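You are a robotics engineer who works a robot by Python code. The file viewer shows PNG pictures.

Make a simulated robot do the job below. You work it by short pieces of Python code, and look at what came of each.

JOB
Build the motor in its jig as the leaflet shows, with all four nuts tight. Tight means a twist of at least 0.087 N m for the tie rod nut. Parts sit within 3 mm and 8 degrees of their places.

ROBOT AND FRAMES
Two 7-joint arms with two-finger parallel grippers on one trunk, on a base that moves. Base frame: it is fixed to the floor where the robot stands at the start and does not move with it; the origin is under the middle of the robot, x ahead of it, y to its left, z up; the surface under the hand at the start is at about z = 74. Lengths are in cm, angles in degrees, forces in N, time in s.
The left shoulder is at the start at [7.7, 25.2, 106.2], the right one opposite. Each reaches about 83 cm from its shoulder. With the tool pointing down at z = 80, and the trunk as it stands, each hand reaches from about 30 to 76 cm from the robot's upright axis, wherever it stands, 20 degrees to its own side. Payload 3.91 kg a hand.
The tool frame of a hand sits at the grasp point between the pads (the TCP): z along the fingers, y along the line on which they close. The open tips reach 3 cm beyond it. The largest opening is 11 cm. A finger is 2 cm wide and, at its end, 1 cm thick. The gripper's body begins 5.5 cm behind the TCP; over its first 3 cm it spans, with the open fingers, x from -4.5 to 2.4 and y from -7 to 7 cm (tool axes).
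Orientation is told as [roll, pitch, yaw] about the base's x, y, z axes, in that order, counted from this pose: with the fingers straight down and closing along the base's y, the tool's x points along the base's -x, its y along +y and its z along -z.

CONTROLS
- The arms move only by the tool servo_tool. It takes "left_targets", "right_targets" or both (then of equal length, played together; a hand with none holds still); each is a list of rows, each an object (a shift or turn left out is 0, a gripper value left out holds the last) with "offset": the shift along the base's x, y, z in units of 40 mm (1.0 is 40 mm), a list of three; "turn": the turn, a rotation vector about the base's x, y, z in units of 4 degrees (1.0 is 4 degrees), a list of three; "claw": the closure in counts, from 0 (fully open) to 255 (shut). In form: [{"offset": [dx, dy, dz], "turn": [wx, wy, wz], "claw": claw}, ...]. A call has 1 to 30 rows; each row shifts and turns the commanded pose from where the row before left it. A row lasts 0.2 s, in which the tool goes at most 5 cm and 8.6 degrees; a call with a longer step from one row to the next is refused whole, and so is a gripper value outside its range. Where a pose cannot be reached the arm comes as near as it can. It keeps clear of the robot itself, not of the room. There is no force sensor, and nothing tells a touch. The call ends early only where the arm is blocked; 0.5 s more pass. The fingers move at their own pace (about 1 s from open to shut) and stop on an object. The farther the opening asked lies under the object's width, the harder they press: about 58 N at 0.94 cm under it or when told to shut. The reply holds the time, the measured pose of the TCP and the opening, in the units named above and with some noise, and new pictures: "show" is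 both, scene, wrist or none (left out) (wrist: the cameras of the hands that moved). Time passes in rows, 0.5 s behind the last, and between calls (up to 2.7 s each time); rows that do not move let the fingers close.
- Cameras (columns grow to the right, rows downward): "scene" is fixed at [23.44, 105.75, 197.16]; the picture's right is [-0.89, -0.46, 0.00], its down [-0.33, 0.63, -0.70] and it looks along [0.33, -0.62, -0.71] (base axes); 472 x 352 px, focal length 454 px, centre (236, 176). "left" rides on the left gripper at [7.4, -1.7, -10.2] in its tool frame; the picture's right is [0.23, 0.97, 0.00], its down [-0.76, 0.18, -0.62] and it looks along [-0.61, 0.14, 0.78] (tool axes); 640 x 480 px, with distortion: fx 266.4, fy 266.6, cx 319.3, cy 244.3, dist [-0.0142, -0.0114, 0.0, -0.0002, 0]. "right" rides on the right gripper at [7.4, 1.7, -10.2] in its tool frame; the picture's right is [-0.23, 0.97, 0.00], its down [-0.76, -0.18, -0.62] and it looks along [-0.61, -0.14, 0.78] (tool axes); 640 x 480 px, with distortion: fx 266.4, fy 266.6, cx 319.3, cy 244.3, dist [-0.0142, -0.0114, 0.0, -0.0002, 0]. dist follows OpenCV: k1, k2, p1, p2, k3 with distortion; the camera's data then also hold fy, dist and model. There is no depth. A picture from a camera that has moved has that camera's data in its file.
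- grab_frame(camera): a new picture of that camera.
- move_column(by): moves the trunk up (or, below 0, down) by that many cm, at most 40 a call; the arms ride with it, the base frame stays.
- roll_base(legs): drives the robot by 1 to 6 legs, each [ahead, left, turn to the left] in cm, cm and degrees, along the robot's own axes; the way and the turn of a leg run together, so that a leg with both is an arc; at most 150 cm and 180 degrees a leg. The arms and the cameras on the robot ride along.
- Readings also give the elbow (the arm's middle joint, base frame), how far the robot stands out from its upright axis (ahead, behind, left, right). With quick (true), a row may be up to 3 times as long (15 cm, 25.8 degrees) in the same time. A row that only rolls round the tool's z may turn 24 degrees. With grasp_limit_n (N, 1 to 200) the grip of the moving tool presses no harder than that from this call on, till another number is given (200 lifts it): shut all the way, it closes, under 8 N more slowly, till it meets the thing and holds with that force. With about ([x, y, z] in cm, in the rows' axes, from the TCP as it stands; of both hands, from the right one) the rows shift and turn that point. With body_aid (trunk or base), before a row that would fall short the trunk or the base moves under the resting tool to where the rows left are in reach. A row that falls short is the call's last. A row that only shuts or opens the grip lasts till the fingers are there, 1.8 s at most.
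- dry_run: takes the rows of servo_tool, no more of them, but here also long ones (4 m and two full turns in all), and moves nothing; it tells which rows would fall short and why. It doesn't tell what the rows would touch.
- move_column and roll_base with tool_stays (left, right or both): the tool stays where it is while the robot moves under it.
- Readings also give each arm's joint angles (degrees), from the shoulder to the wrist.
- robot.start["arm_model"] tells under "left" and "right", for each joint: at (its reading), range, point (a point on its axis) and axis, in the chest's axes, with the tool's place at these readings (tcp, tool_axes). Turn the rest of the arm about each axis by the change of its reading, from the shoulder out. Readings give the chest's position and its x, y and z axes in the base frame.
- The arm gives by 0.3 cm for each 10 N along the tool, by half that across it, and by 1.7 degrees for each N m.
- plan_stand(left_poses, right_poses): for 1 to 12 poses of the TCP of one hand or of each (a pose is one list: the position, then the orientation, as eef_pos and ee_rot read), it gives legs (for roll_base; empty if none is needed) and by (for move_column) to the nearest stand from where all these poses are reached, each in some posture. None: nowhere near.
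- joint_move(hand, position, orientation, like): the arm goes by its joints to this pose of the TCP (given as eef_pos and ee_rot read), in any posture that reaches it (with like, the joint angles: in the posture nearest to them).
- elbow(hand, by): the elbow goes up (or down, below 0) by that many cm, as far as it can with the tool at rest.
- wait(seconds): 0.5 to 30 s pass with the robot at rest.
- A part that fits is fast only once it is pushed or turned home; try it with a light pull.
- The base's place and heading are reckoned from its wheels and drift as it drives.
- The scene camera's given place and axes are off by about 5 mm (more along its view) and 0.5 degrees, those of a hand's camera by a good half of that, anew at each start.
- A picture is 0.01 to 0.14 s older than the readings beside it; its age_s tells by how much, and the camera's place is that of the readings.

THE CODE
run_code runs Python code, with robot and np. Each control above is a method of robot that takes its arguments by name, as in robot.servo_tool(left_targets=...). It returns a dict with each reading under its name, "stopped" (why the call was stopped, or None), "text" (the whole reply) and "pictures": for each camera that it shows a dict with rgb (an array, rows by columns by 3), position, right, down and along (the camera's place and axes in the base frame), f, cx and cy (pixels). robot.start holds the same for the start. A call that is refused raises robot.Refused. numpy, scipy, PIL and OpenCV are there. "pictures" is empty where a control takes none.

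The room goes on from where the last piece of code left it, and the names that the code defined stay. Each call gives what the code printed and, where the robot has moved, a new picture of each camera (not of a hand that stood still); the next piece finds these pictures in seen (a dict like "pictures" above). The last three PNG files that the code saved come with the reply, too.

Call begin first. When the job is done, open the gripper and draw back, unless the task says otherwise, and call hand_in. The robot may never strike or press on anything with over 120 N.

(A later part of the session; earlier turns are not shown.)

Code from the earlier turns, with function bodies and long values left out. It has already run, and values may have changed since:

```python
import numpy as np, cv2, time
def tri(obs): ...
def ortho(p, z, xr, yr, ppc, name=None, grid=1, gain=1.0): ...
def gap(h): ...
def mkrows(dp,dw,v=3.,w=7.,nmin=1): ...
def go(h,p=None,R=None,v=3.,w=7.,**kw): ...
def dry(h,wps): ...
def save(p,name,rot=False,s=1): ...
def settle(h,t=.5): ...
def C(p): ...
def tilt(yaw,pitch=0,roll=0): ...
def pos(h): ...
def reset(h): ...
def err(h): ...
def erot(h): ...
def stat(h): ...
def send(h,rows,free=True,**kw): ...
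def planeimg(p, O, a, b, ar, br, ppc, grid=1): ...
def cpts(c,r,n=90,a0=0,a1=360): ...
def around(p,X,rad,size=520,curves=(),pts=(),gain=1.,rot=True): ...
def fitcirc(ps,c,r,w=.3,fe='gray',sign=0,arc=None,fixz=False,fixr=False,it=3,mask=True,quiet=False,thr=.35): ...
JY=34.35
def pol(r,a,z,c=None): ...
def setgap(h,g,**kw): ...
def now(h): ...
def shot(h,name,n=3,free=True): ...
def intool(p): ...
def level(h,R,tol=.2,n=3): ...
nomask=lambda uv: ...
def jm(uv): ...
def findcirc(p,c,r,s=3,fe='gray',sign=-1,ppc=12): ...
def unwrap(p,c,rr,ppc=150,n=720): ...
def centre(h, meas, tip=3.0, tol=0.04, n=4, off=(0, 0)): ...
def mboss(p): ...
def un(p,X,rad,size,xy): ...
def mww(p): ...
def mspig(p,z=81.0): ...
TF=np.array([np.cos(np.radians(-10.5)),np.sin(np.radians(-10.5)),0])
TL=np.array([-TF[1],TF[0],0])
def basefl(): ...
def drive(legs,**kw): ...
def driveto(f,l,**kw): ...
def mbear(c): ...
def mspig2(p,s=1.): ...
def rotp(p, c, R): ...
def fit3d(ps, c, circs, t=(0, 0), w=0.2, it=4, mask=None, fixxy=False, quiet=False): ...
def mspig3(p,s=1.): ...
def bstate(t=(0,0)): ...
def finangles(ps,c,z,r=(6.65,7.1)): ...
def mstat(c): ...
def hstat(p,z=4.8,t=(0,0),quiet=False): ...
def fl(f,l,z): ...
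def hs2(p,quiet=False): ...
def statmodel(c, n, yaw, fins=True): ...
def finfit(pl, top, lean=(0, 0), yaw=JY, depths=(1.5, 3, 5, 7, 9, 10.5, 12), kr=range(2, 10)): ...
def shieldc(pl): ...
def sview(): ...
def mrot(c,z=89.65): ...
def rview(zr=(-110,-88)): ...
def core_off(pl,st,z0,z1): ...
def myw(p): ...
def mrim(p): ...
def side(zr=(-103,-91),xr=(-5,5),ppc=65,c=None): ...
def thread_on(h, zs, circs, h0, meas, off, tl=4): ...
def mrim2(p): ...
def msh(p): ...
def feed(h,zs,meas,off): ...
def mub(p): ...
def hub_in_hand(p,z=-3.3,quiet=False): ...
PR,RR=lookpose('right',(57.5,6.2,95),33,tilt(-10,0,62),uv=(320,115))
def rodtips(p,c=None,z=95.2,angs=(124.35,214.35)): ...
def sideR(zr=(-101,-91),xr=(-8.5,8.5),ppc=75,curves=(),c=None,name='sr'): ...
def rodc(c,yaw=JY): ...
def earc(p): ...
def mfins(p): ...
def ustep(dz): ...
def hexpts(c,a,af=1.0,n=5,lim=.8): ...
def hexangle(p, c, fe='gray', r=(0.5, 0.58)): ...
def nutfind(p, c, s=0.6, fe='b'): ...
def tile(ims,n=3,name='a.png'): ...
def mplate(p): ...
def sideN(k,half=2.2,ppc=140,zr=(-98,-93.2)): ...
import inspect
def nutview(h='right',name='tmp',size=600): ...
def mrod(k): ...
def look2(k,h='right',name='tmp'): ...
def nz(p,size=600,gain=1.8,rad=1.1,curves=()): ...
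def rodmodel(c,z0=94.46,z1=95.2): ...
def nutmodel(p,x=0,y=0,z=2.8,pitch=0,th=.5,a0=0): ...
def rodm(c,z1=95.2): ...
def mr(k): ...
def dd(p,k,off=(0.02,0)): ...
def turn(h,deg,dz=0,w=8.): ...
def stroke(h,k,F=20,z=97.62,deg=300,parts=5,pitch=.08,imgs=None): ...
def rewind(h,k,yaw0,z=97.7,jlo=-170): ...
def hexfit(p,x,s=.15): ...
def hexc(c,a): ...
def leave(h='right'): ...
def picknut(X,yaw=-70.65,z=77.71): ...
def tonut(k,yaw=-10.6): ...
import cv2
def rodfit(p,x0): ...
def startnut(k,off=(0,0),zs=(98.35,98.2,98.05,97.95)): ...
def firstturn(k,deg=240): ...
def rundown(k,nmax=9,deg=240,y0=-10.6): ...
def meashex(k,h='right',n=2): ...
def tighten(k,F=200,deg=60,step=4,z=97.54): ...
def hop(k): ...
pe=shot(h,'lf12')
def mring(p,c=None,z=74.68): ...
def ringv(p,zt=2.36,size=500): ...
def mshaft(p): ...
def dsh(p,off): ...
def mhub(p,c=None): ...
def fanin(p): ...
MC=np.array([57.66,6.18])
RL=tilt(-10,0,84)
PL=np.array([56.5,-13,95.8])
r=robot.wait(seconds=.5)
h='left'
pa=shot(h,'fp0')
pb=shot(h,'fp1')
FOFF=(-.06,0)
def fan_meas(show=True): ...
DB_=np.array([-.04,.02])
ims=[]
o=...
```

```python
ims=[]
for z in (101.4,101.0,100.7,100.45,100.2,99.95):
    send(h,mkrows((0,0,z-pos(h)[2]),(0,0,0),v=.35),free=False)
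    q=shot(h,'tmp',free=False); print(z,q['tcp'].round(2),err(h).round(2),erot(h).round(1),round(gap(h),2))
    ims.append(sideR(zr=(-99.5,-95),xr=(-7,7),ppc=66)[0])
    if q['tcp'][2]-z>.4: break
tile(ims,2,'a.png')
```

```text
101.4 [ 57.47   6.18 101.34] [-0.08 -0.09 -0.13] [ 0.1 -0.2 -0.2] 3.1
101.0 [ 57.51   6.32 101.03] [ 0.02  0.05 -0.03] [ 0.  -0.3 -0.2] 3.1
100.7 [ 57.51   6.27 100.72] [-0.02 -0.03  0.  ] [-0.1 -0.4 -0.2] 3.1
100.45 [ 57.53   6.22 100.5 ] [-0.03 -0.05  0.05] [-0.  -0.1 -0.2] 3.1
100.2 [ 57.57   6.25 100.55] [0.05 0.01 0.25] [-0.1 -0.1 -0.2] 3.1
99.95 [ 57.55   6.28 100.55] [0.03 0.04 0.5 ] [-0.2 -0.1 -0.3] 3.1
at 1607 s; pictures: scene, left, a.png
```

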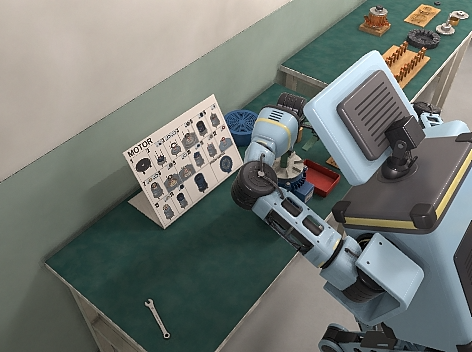

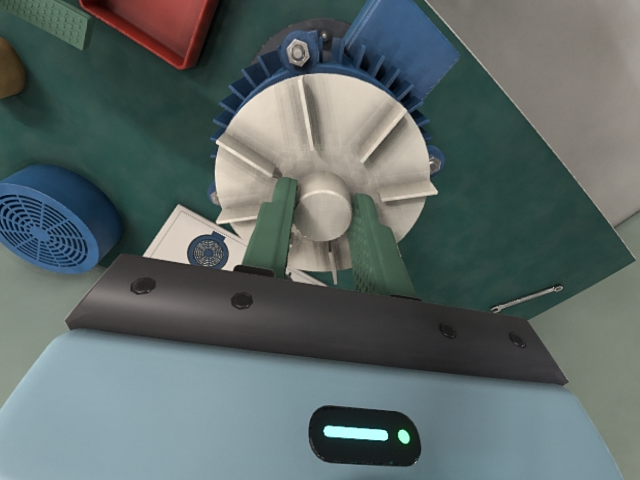

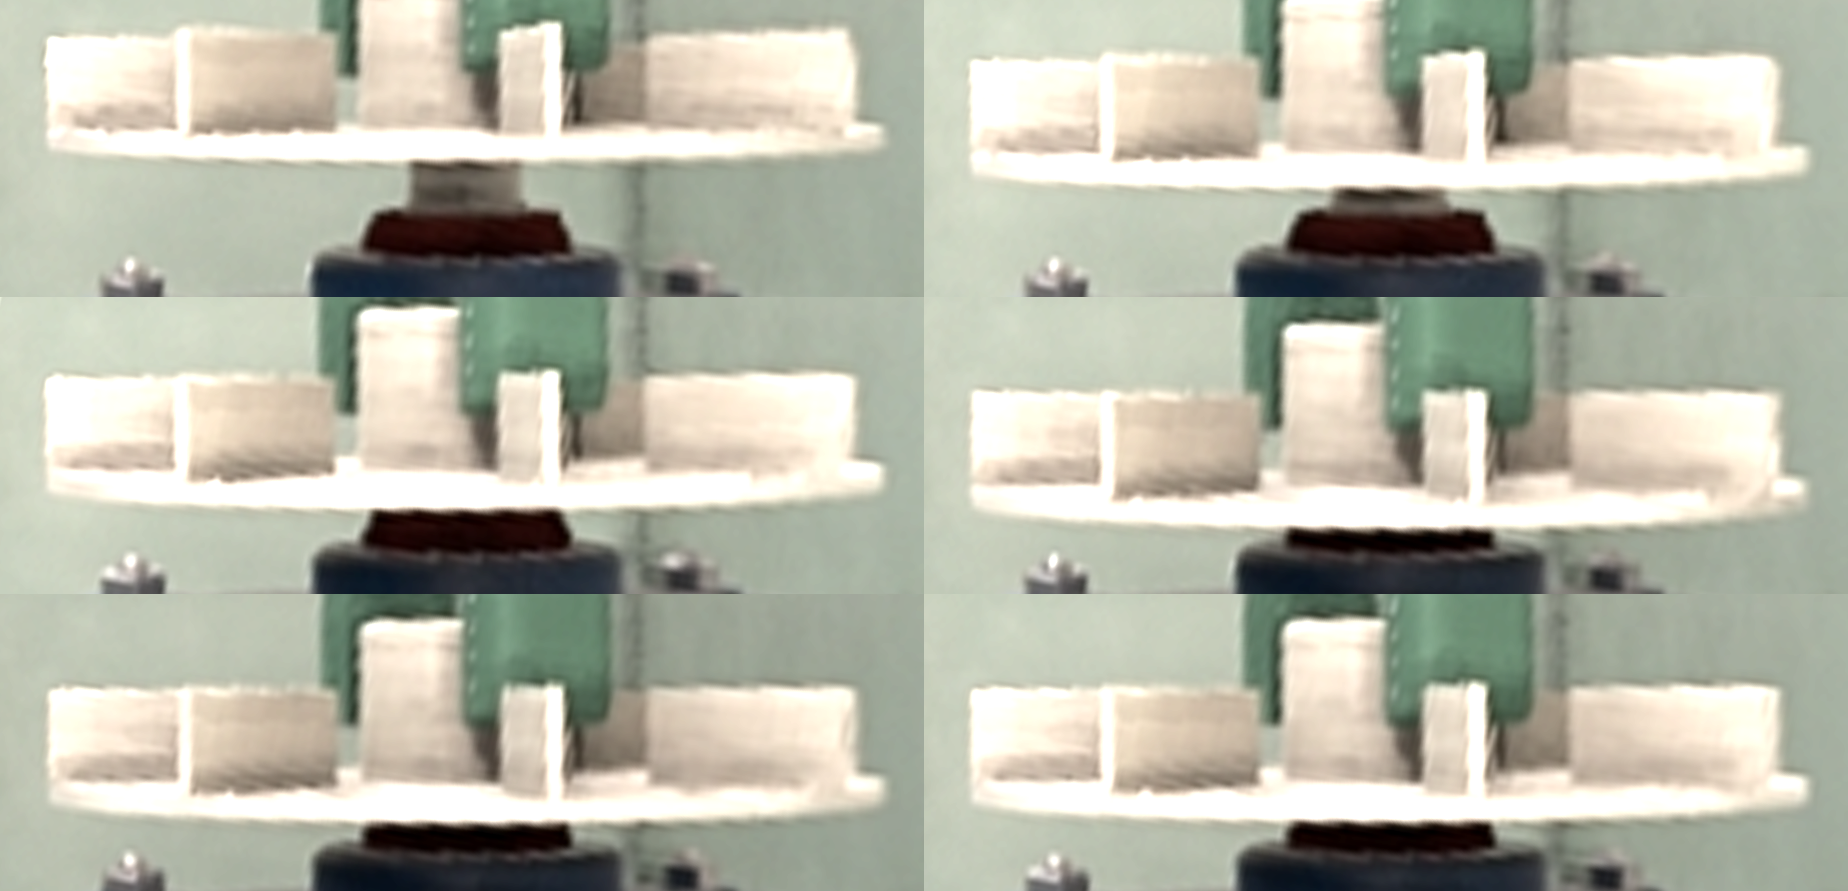

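```python
for z in (100.55,100.9,100.5,99.6,100.5,100.9,100.5,100.2):
    send(h,mkrows((0,0,z-pos(h)[2]),(0,0,0),v=.35),free=False)
    q=shot(h,'tmp',free=False); print(z,q['tcp'].round(2),err(h).round(2),erot(h).round(1),round(gap(h),2))
tile([fanin(q),sideR(zr=(-100,-93),xr=(-8,8),ppc=66)[0]],2,'a.png')
```

```text
100.55 [ 57.61   6.23 100.57] [ 0.09 -0.   -0.07] [-0.1  0.  -0.1] 3.1
100.9 [ 57.68   6.22 100.54] [ 0.15 -0.04 -0.42] [-0.2  0.1 -0.1] 3.1
100.5 [ 57.48   6.25 100.58] [-0.1  -0.03  0.09] [-0.1 -0.3 -0.2] 3.1
99.6 [ 57.48   6.22 100.56] [-0.12 -0.07  0.98] [ 0.  -0.4 -0.1] 3.1
100.5 [ 57.48   6.2  100.59] [-0.06 -0.07  0.09] [ 0.  -0.3 -0.2] 3.1
100.9 [ 57.51   6.28 100.61] [-0.05 -0.01 -0.31] [-0.1 -0.2 -0.2] 3.1
100.5 [ 57.5    6.27 100.61] [-0.06 -0.02  0.09] [-0.1 -0.3 -0.2] 3.1
100.2 [ 57.5    6.3  100.61] [-0.06 -0.    0.39] [-0.3 -0.2 -0.2] 3.1
hub in tool [-0.03 -0.04  1.49] disc [-0.09  0.    3.79]
at 1612 s; pictures: scene, a.png
```

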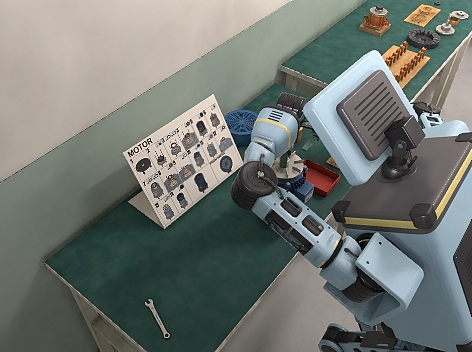

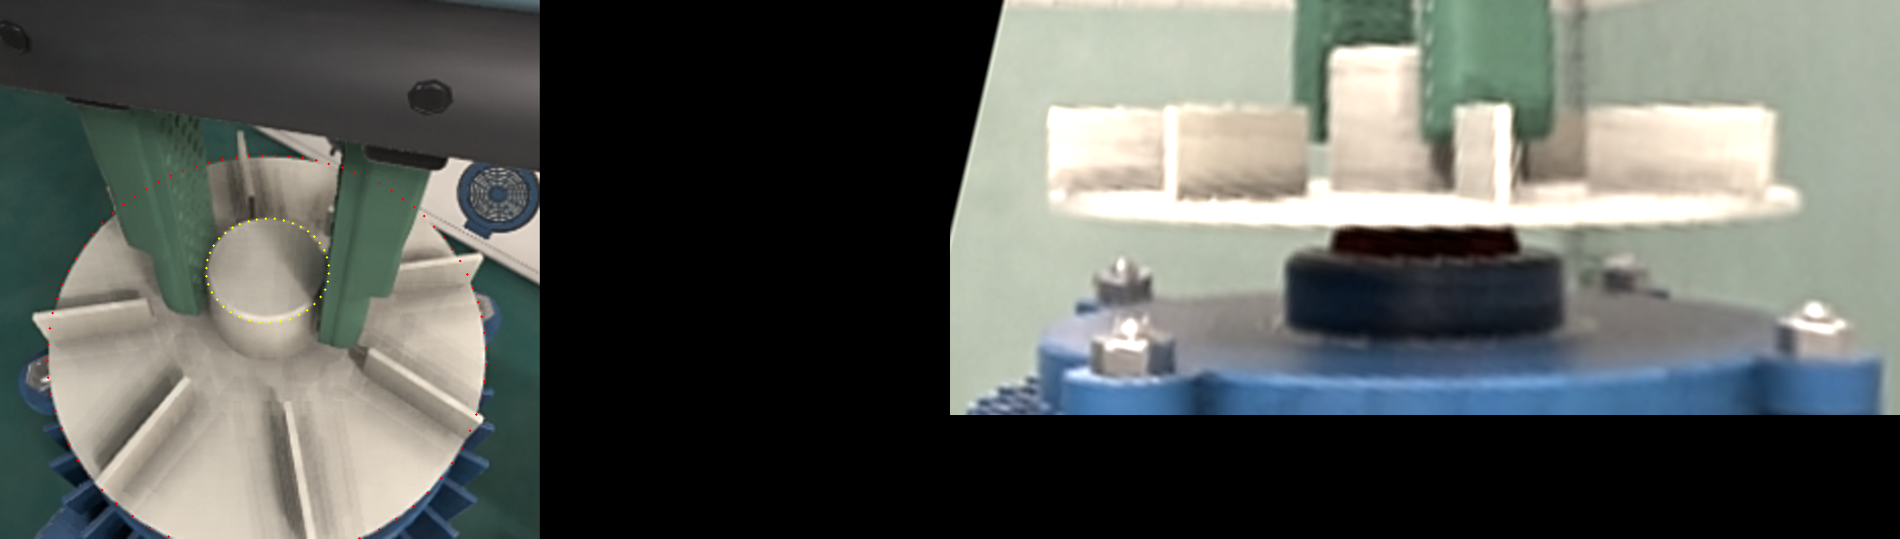

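```python
send(h,mkrows((-.03,0,100.58-pos(h)[2]),(0,0,0),v=.35),free=False)
setgap(h,3.8,grasp_limit_n=200); settle(h); reset(h); print(gap(h))
send(h,mkrows((0,0,3),(0,0,0),v=.7)); go(h,(*MC,110),v=2); setgap(h,10.5); settle(h)
p=shot(h,'fp3')
tile([around(p,np.r_[MC,96],11,size=700),sideR(zr=(-101,-89),xr=(-9,9),ppc=58)[0]],2,'a.png')
```

```text
3.8
at 1618 s; pictures: scene, left, a.png
```

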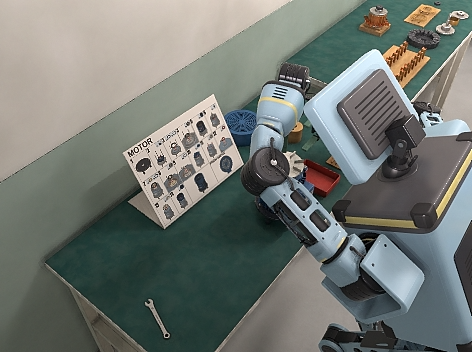

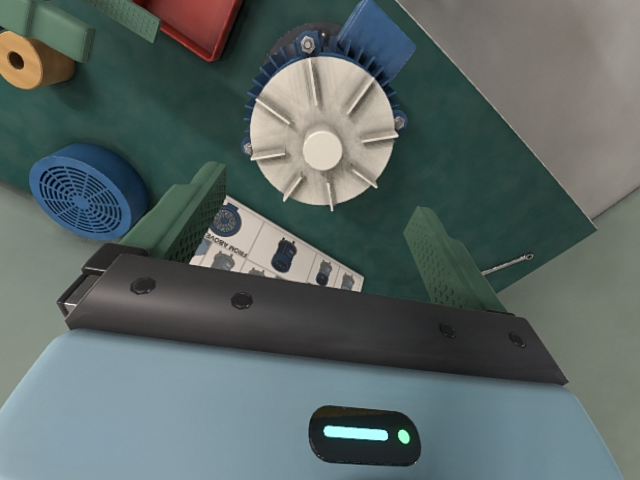

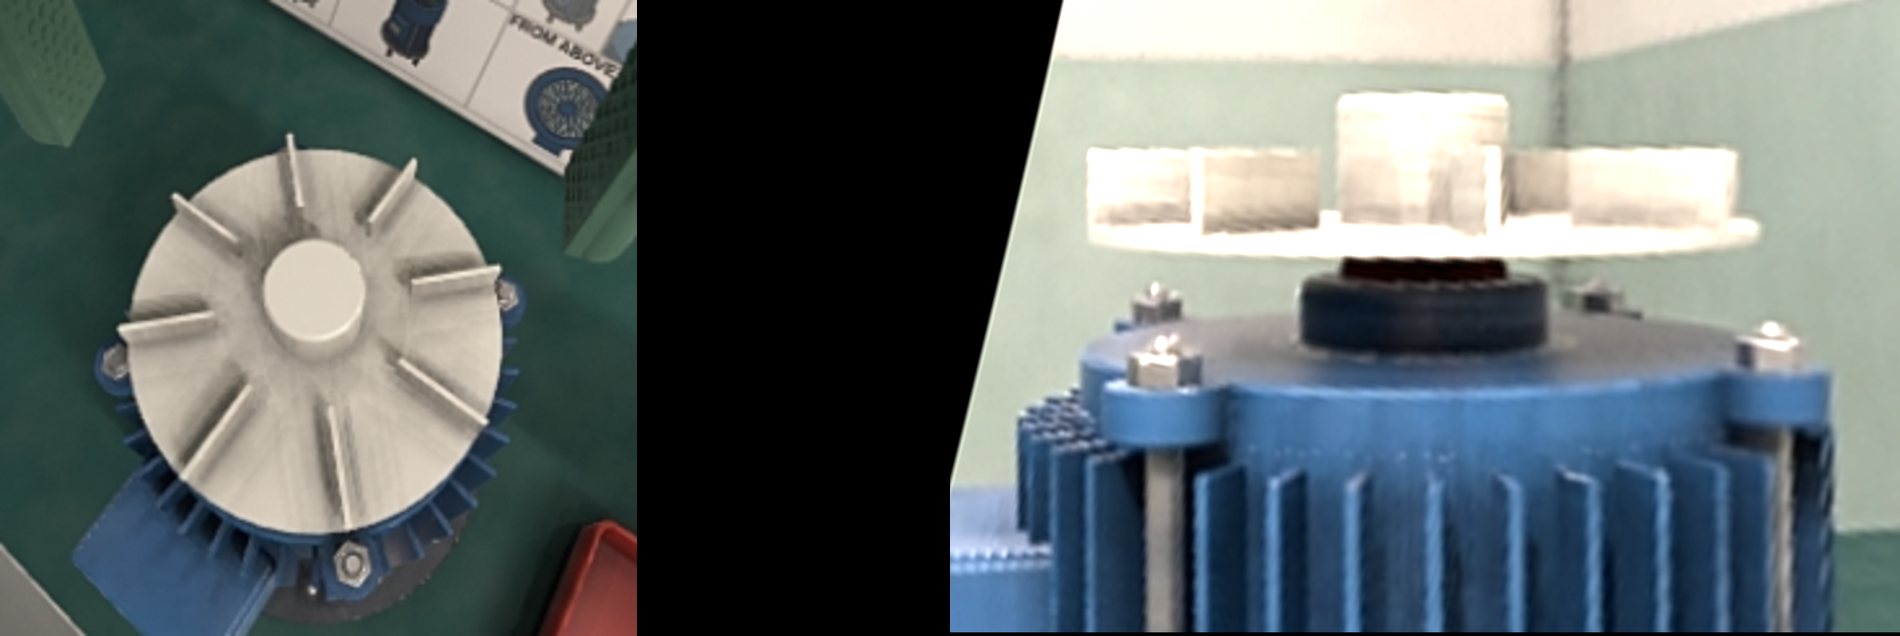

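```python
go('left',(56,30,111),tilt(-10.5),v=2.5)
h='right'; reset(h); go(h,(54,-15,106),RR,v=1.5); go(h,(58,-18,106),tilt(-10.6),v=2); stat(h)
CW=np.array([87.5,-26,81.])
P=[pe]
for i,(q,R_) in enumerate([((74,-24,102),tilt(-10.6,-25)),((80,-30,96),tilt(0,-25)),((70,-26,93),tilt(-10.6,-45))]):
    print(dry(h,[(q,R_)])['text'])
    go(h,q,R_,v=2.5); settle(h); P.append(shot(h,'C%d'%i))
tile([around(q,CW-[0,0,3],13,size=470) for q in P],4,'a.png')
am=robot.start['arm_model']; print(am['left'])
```

```text
right est [ 58.08 -17.94 105.99] [ -0.    0.1 -10.5] err [ 0.08  0.06 -0.01] [0. 0. 0.] gap 10.44 j [ 136.   47.  -78.   94.  -78.  112. -128.] t 1626.4
every row is in reach
every row is in reach
right hand would fall short: row 1 (row 1: joint 7 at its end (1 is at the shoulder); short by 1.2 cm and 1.0 degrees; another posture of the arm reaches the last pose; with body_aid the robot looks for a place from which the rows are in reach)
right hand would fall short: row 1 (row 1: joint 7 at its end (1 is at the shoulder); short by 1.2 cm and 1.0 degrees; another posture of the arm reaches the last pose; with body_aid the robot looks for a place from which the rows are in reach)
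big error [-0.68  0.57  0.6 ] [-0.09  0.   -0.94]
every row is in reach
every row is in reach
big error [-0.35  0.17  0.36] [-0.11 -0.18 -0.27]
{'at': [121.73, 43.35, -60.87, 118.69, -75.59, 115.16, -101.51], 'range': [[-66.0, 170.0], [-23.0, 147.0], [-147.0, 147.0], [2.0, 144.0], [-164.0, 164.0], [-115.0, 115.0], [-172.0, 172.0]], 'point': [[2.0, 18.2, 0.0], [2.0, 25.2, 0.0], [8.18, 32.05, 3.82], [23.35, 46.14, 14.92], [24.61, 38.31, 21.46], [23.06, 19.79, 30.99], [26.0, 19.79, 26.34]], 'axis': [[0.0, -1.0, 0.0], [-0.526, 0.0, 0.8505], [-0.6185, -0.6864, -0.3825], [0.7436, -0.354, -0.5672], [0.0742, 0.8868, -0.4563], [0.8286, 0.1998, 0.523], [-0.5338, 0.0003, 0.8456]], 'slides': [False, False, False, False, False, False, False], 'tcp': [33.2, 19.78, 14.92], 'tool_axes': [[-0.8456, -0.0003, -0.5338], [-0.0001, 1.0, -0.0004], [0.5338, -0.0003, -0.8456]]}
at 1634 s; pictures: scene, right, left, a.png
```

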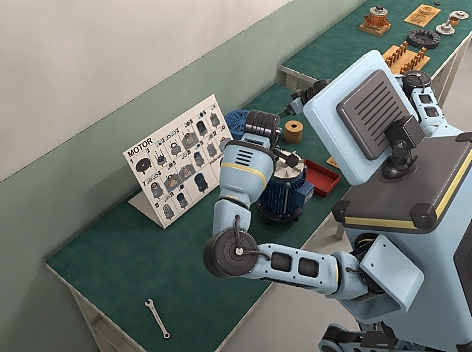

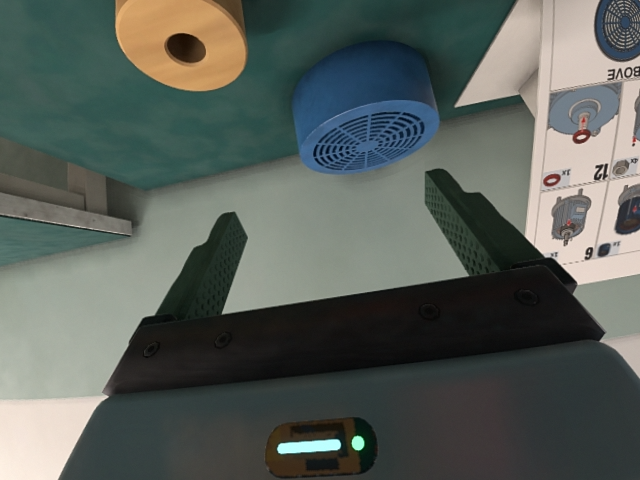

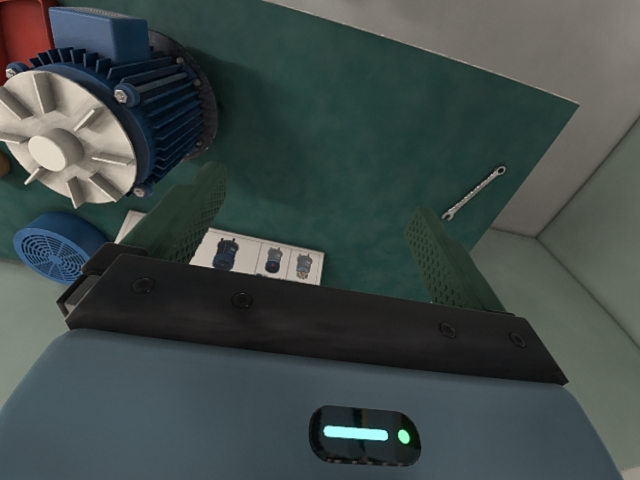

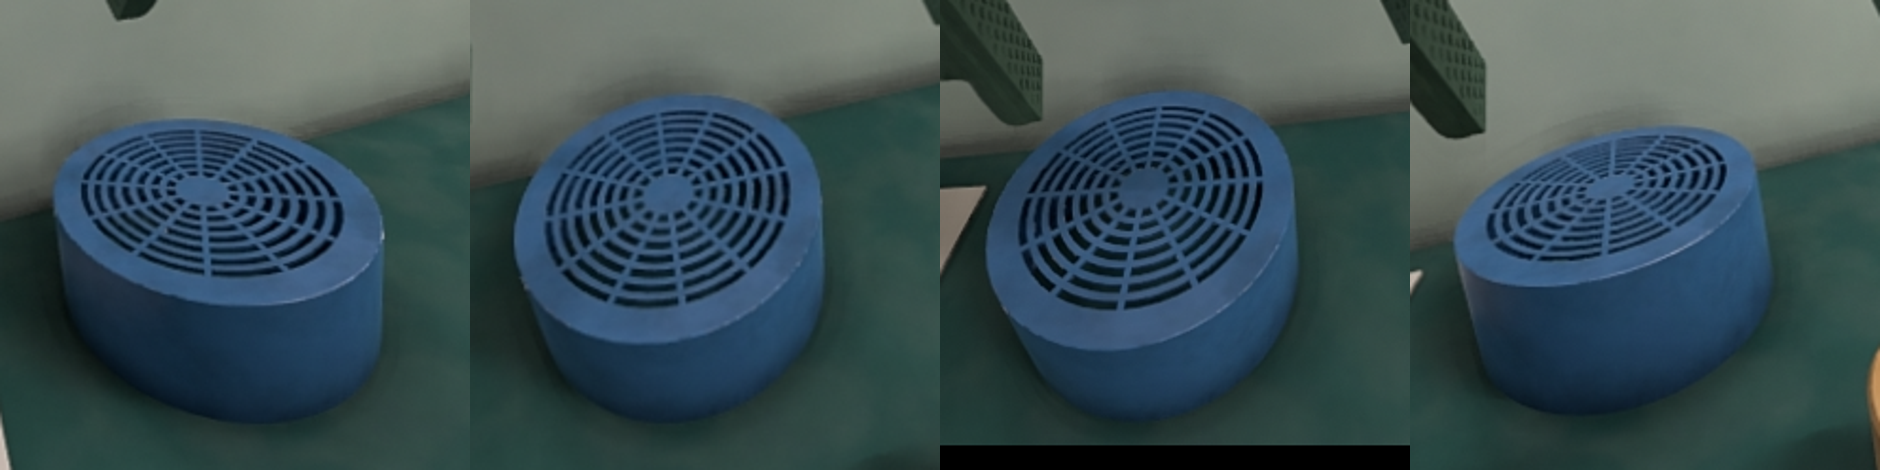

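```python
reset(h); stat(h)
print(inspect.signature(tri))
best=None
for z in np.arange(80,83.1,.5):
    A=[ortho(q,z,(76,100),(-38,-14),8,grid=0).astype(float)[...,2] for q in P[1:]]
    n=A[0].shape[0]; s=slice(n//2-40,n//2+40); e=sum(np.abs(A[i][s,s]-A[j][s,s]).mean() for i in range(3) for j in range(i)); print(z,round(e,1))
    if best is None or e<best[0]: best=(e,z)
z=best[1]
tile([ortho(q,z,(76,100),(-38,-14),26) for q in P[1:]],3,'a.png')
```

```text
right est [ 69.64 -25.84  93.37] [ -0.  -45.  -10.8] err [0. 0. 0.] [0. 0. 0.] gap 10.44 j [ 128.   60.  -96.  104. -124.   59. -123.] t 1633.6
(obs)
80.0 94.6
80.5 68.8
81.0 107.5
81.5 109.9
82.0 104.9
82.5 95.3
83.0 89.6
at 1634 s; pictures: a.png
```

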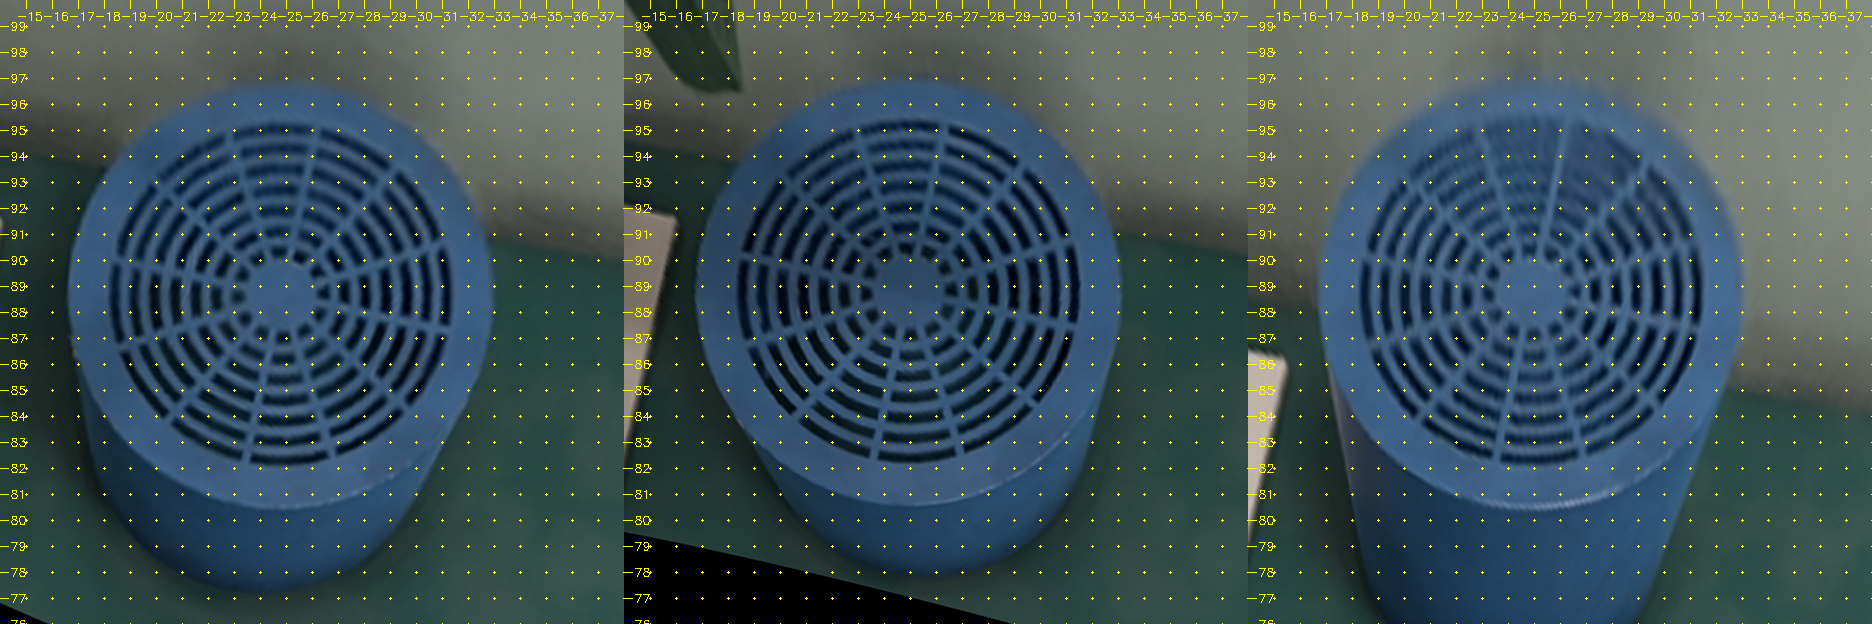

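```python
ct=fitcirc(P[1:],(88.75,-24.9,80.55),8.17,.3,'blue',-1,mask=nomask,quiet=True); print('top',ct)
cg=fitcirc(P[1:],(88.75,-24.9,80.55),6.6,.15,'b',1,mask=nomask,quiet=True); print('grille',cg)
tile([around(q,CW-[0,0,3],12,size=620,curves=[cpts((88.75,-24.9,80.55),8.17,80),cpts((88.75,-24.9,74.0),8.17,80)]) for q in P[1:]],3,'a.png')
go(h,(62,-20,106),tilt(-10.6),v=2.5)
Rq=tilt(-25,-30); q=(76,24,100)
r=dry('left',[((66,30,108),tilt(-10.5)),(q,Rq)]); print(r['text'])
```

```text
top [ 88.77 -24.9   80.42   8.21]
grille [ 88.82 -24.9   80.44   6.61]
every row is in reach
every row is in reach
at 1636 s; pictures: scene, right, a.png
```

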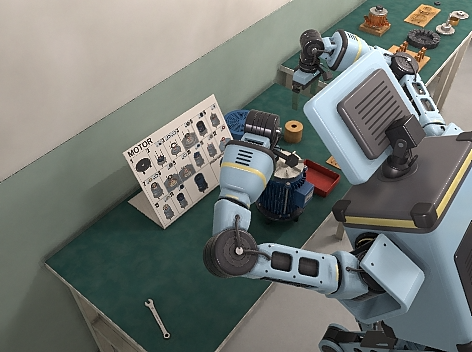

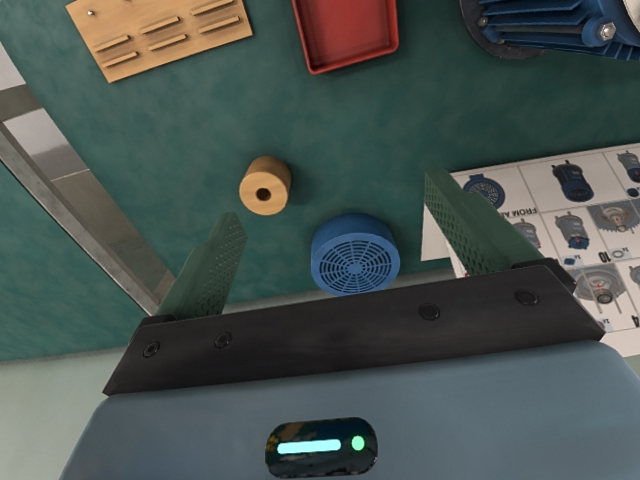

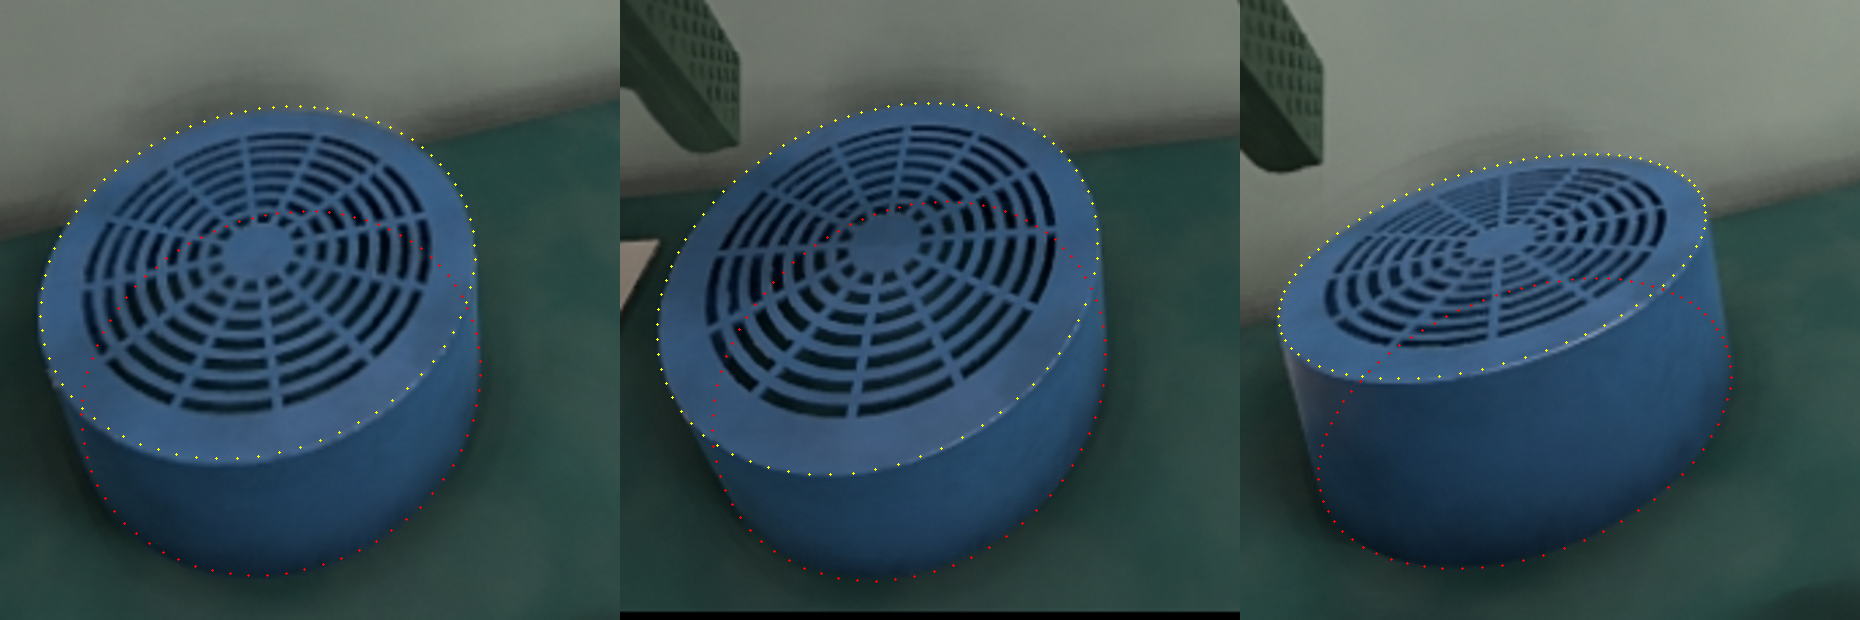

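```python
h='left'; reset(h)
W=[((68,30,108),tilt(-10.5)),((76,24,98),tilt(-12,-30)),((79,20,88),tilt(-12,-38))]
r=dry(h,W)
if 'short' not in r['text']:
    for q,R_ in W: go(h,q,R_,v=2)
    settle(h); pl=shot(h,'lf14'); stat(h)
    save(pl,'a.png',rot=True,s=2)
```

```text
every row is in reach
left est [78.9  20.06 87.97] [ -0.1 -37.9 -12. ] err [-0.09  0.06 -0.02] [-0.  0. -0.] gap 10.47 j [ 125.   30.  -99.   93. -124.   65. -110.] t 1641.8
at 1642 s; pictures: scene, left, a.png
```

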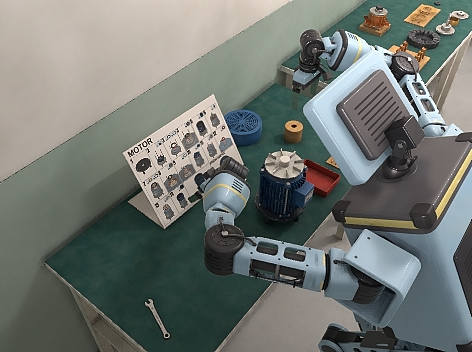

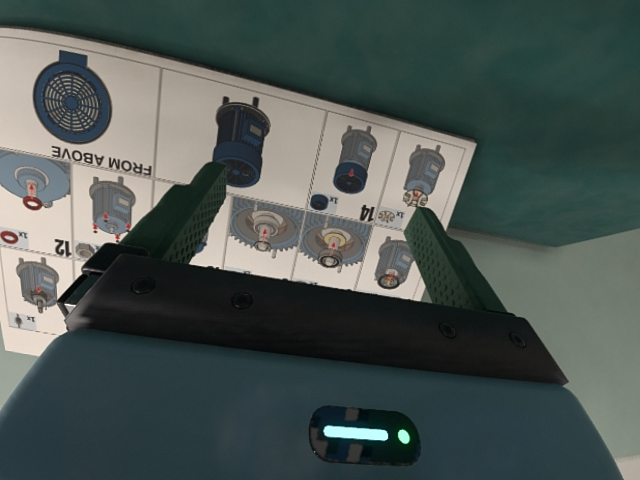

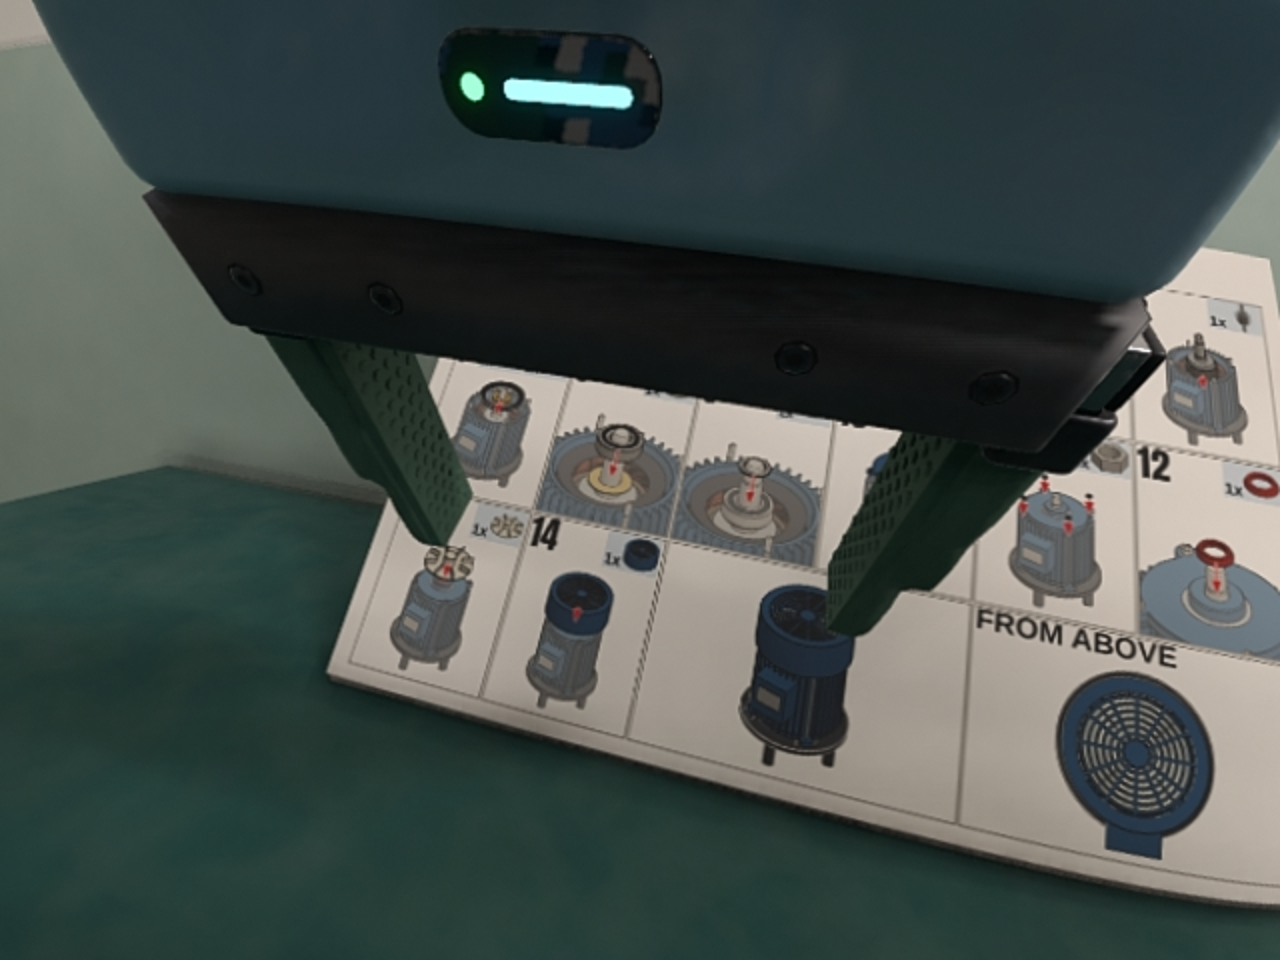

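```python
go(h,(79,15.5,87),v=1.5); settle(h); pl=shot(h,'lf15')
im=np.ascontiguousarray(pl['rgb'][::-1,::-1]).astype(float); im=np.clip(255*(im/255)**.65*1.15,0,255).astype(np.uint8)
a=cv2.resize(im[265:400,200:400],None,fx=7,fy=7,interpolation=cv2.INTER_CUBIC)
tile([a],1,'a.png')
for q,R_ in [((79,20,90),tilt(-12,-38)),((74,26,100),tilt(-12,-25)),((62,32,110),tilt(-10.5))]: go(h,q,R_,v=2)
```

```text
at 1648 s; pictures: scene, left, a.png
```

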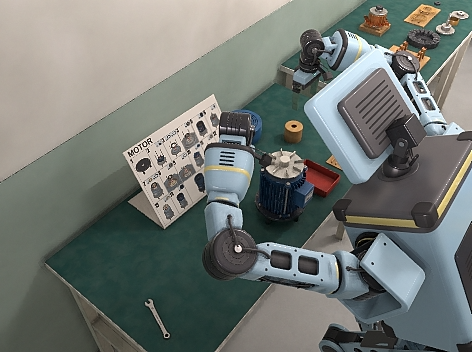

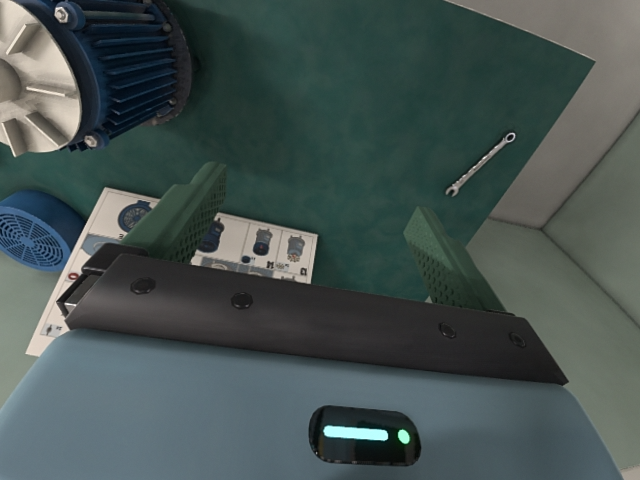

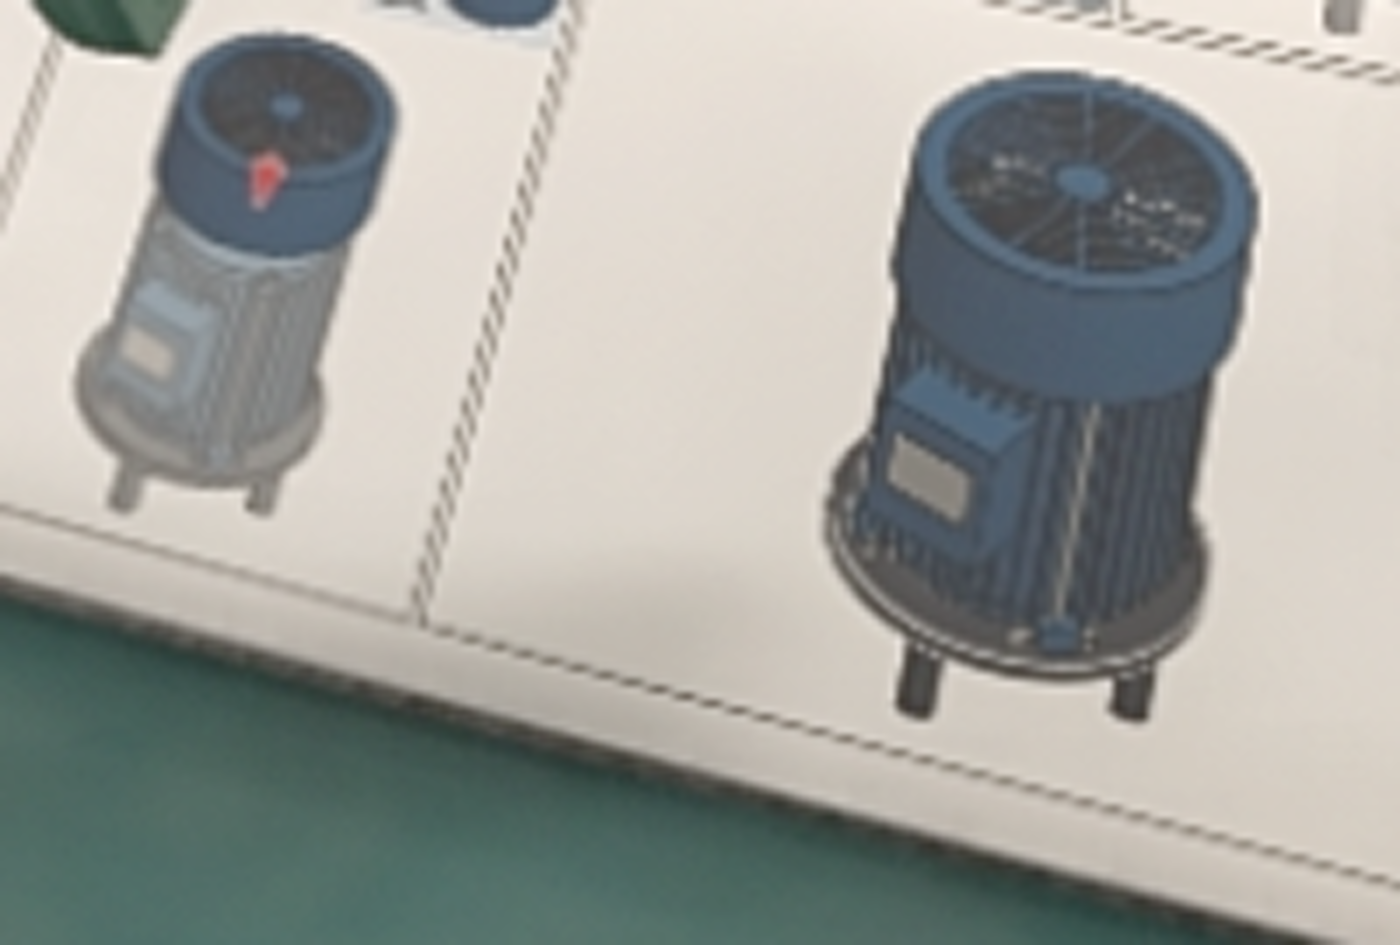

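```python
reset('right'); pm=shot('right','map0'); print(TF,TL)
def tmap(p,z=74,fr=(40,110),lr=(-45,30),ppc=12):
    o=planeimg(p,(0,0,z),-np.r_[TL[:2],0],-np.r_[TF[:2],0],(-lr[1],-lr[0]),(-fr[1],-fr[0]),ppc,grid=5)
    return o
def tofl(X): return np.array([X[0]*TF[0]+X[1]*TF[1],X[0]*TL[0]+X[1]*TL[1]])
print(tofl(ct),tofl(MC))
tile([tmap(pm),tmap(C('C1'))],2,'a.png')
```

```text
[ 0.98 -0.18  0.  ] [0.18 0.98 0.  ]
[91.82 -8.3 ] [55.57 16.58]
at 1648 s; pictures: a.png
```

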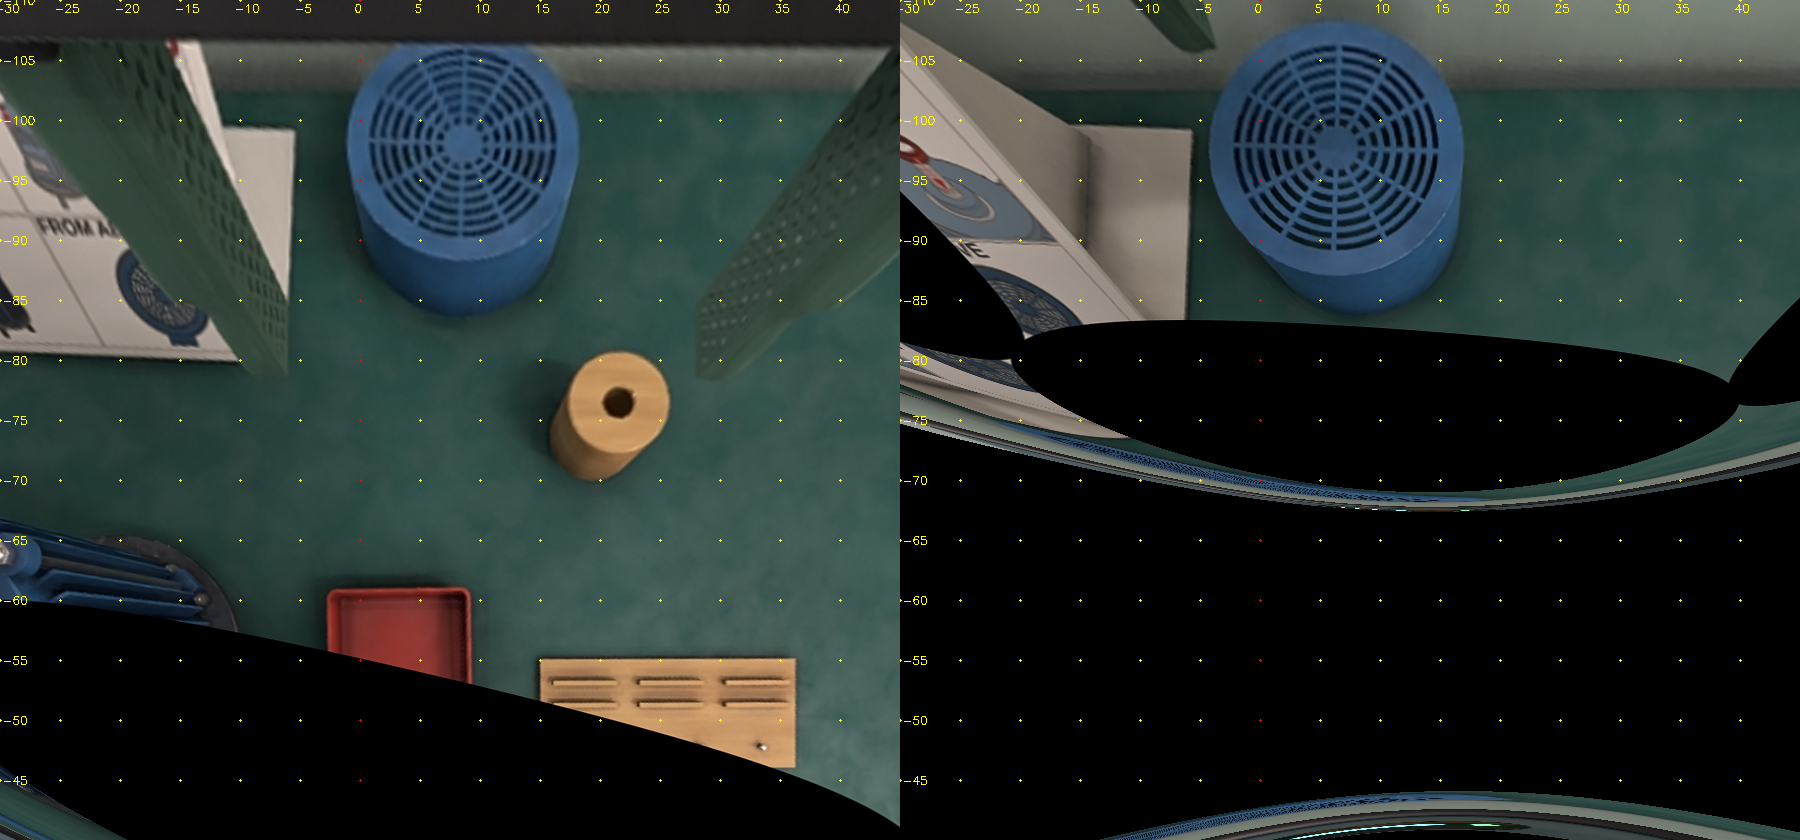

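```python
go('right',(58,-14,108),tilt(-10.5),v=2.5)
driveto(19,-4); reset('left'); reset('right'); stat('left'); stat('right')
h='right'
W=[(fl(84,-10,100),tilt(-10.5,-22)),(fl(90,-8.3,90),tilt(-10.5,-22)),(fl(90.7,-8.3,83.2),tilt(-10.5,-22)),(fl(72,-5,83.2),tilt(-10.5,-22))]
r=dry(h,W)
```

```text
base [17.94, -7.96, -8.9] [19.1 -4.6 -8.9] [56.4, 31.0, 52.7, 52.5]
left est [ 68.5    6.29 109.91] [ -0.   -0.2 -10.3] err [0. 0. 0.] [0. 0. 0.] gap 10.47 j [ 147.   43.  -85.   99.  -68.  108. -121.] t 1652.6
right est [ 64.72 -39.42 107.88] [ -0.1   0.2 -10.5] err [0. 0. 0.] [0. 0. 0.] gap 10.44 j [ 146.   43.  -89.   94.  -70.  106. -124.] t 1652.6
every row is in reach
at 1653 s; pictures: scene, right, left
```

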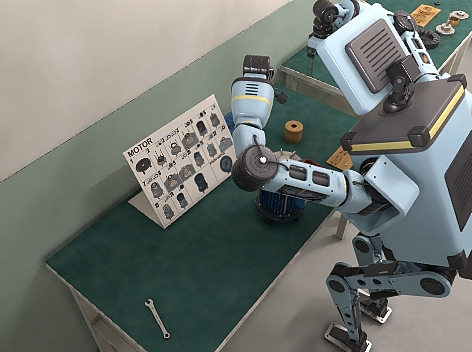

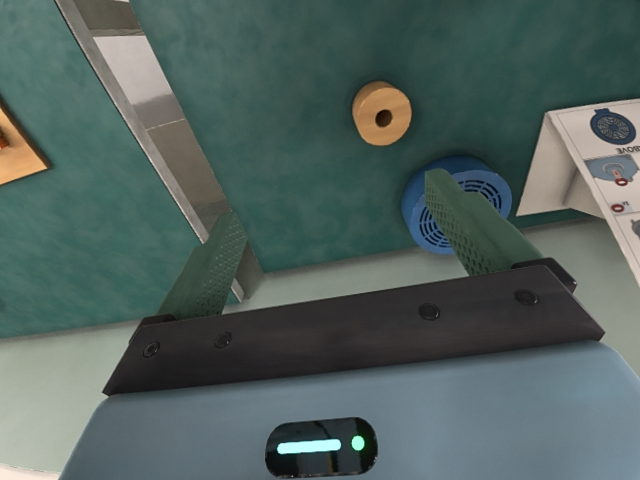

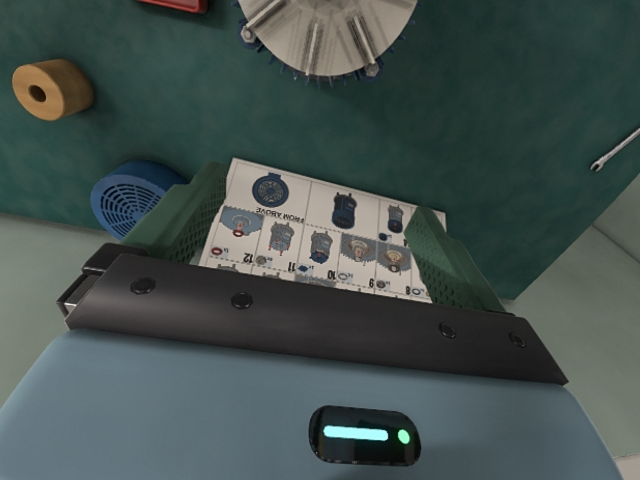

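```python
RD=tilt(-10.5,-22)
def mcowl(ps,c,z=80.43,w=.8):
    x=fitcirc(ps,(*c[:2],z),8.2,w,'blue',-1,fixz=True,fixr=True,mask=nomask,quiet=True)
    return np.r_[x[:2],z]
go(h,fl(84,-10,100),RD,v=2.5); settle(h); p1=shot(h,'C3')
go(h,fl(90,-8.3,90),RD,v=2); settle(h); p2=shot(h,'C4')
cg=fitcirc([p1,p2],(*ct[:2],80.43),6.61,.5,'b',1,fixz=True,fixr=True,mask=nomask,quiet=True); print(cg,tofl(cg))
CW=mcowl([p1,p2],ct); print(CW,tofl(CW))
tile([around(q,CW-[0,0,3],12,size=620,curves=[cpts(CW,8.2,80),cpts((*CW[:2],74.0),8.2,80)]) for q in (p1,p2)],2,'a.png')
```

```text
[ 88.53 -24.81  80.43   6.61] [91.57 -8.26]
[ 88.47 -24.82  80.43] [91.51 -8.28]
at 1658 s; pictures: scene, right, a.png
```

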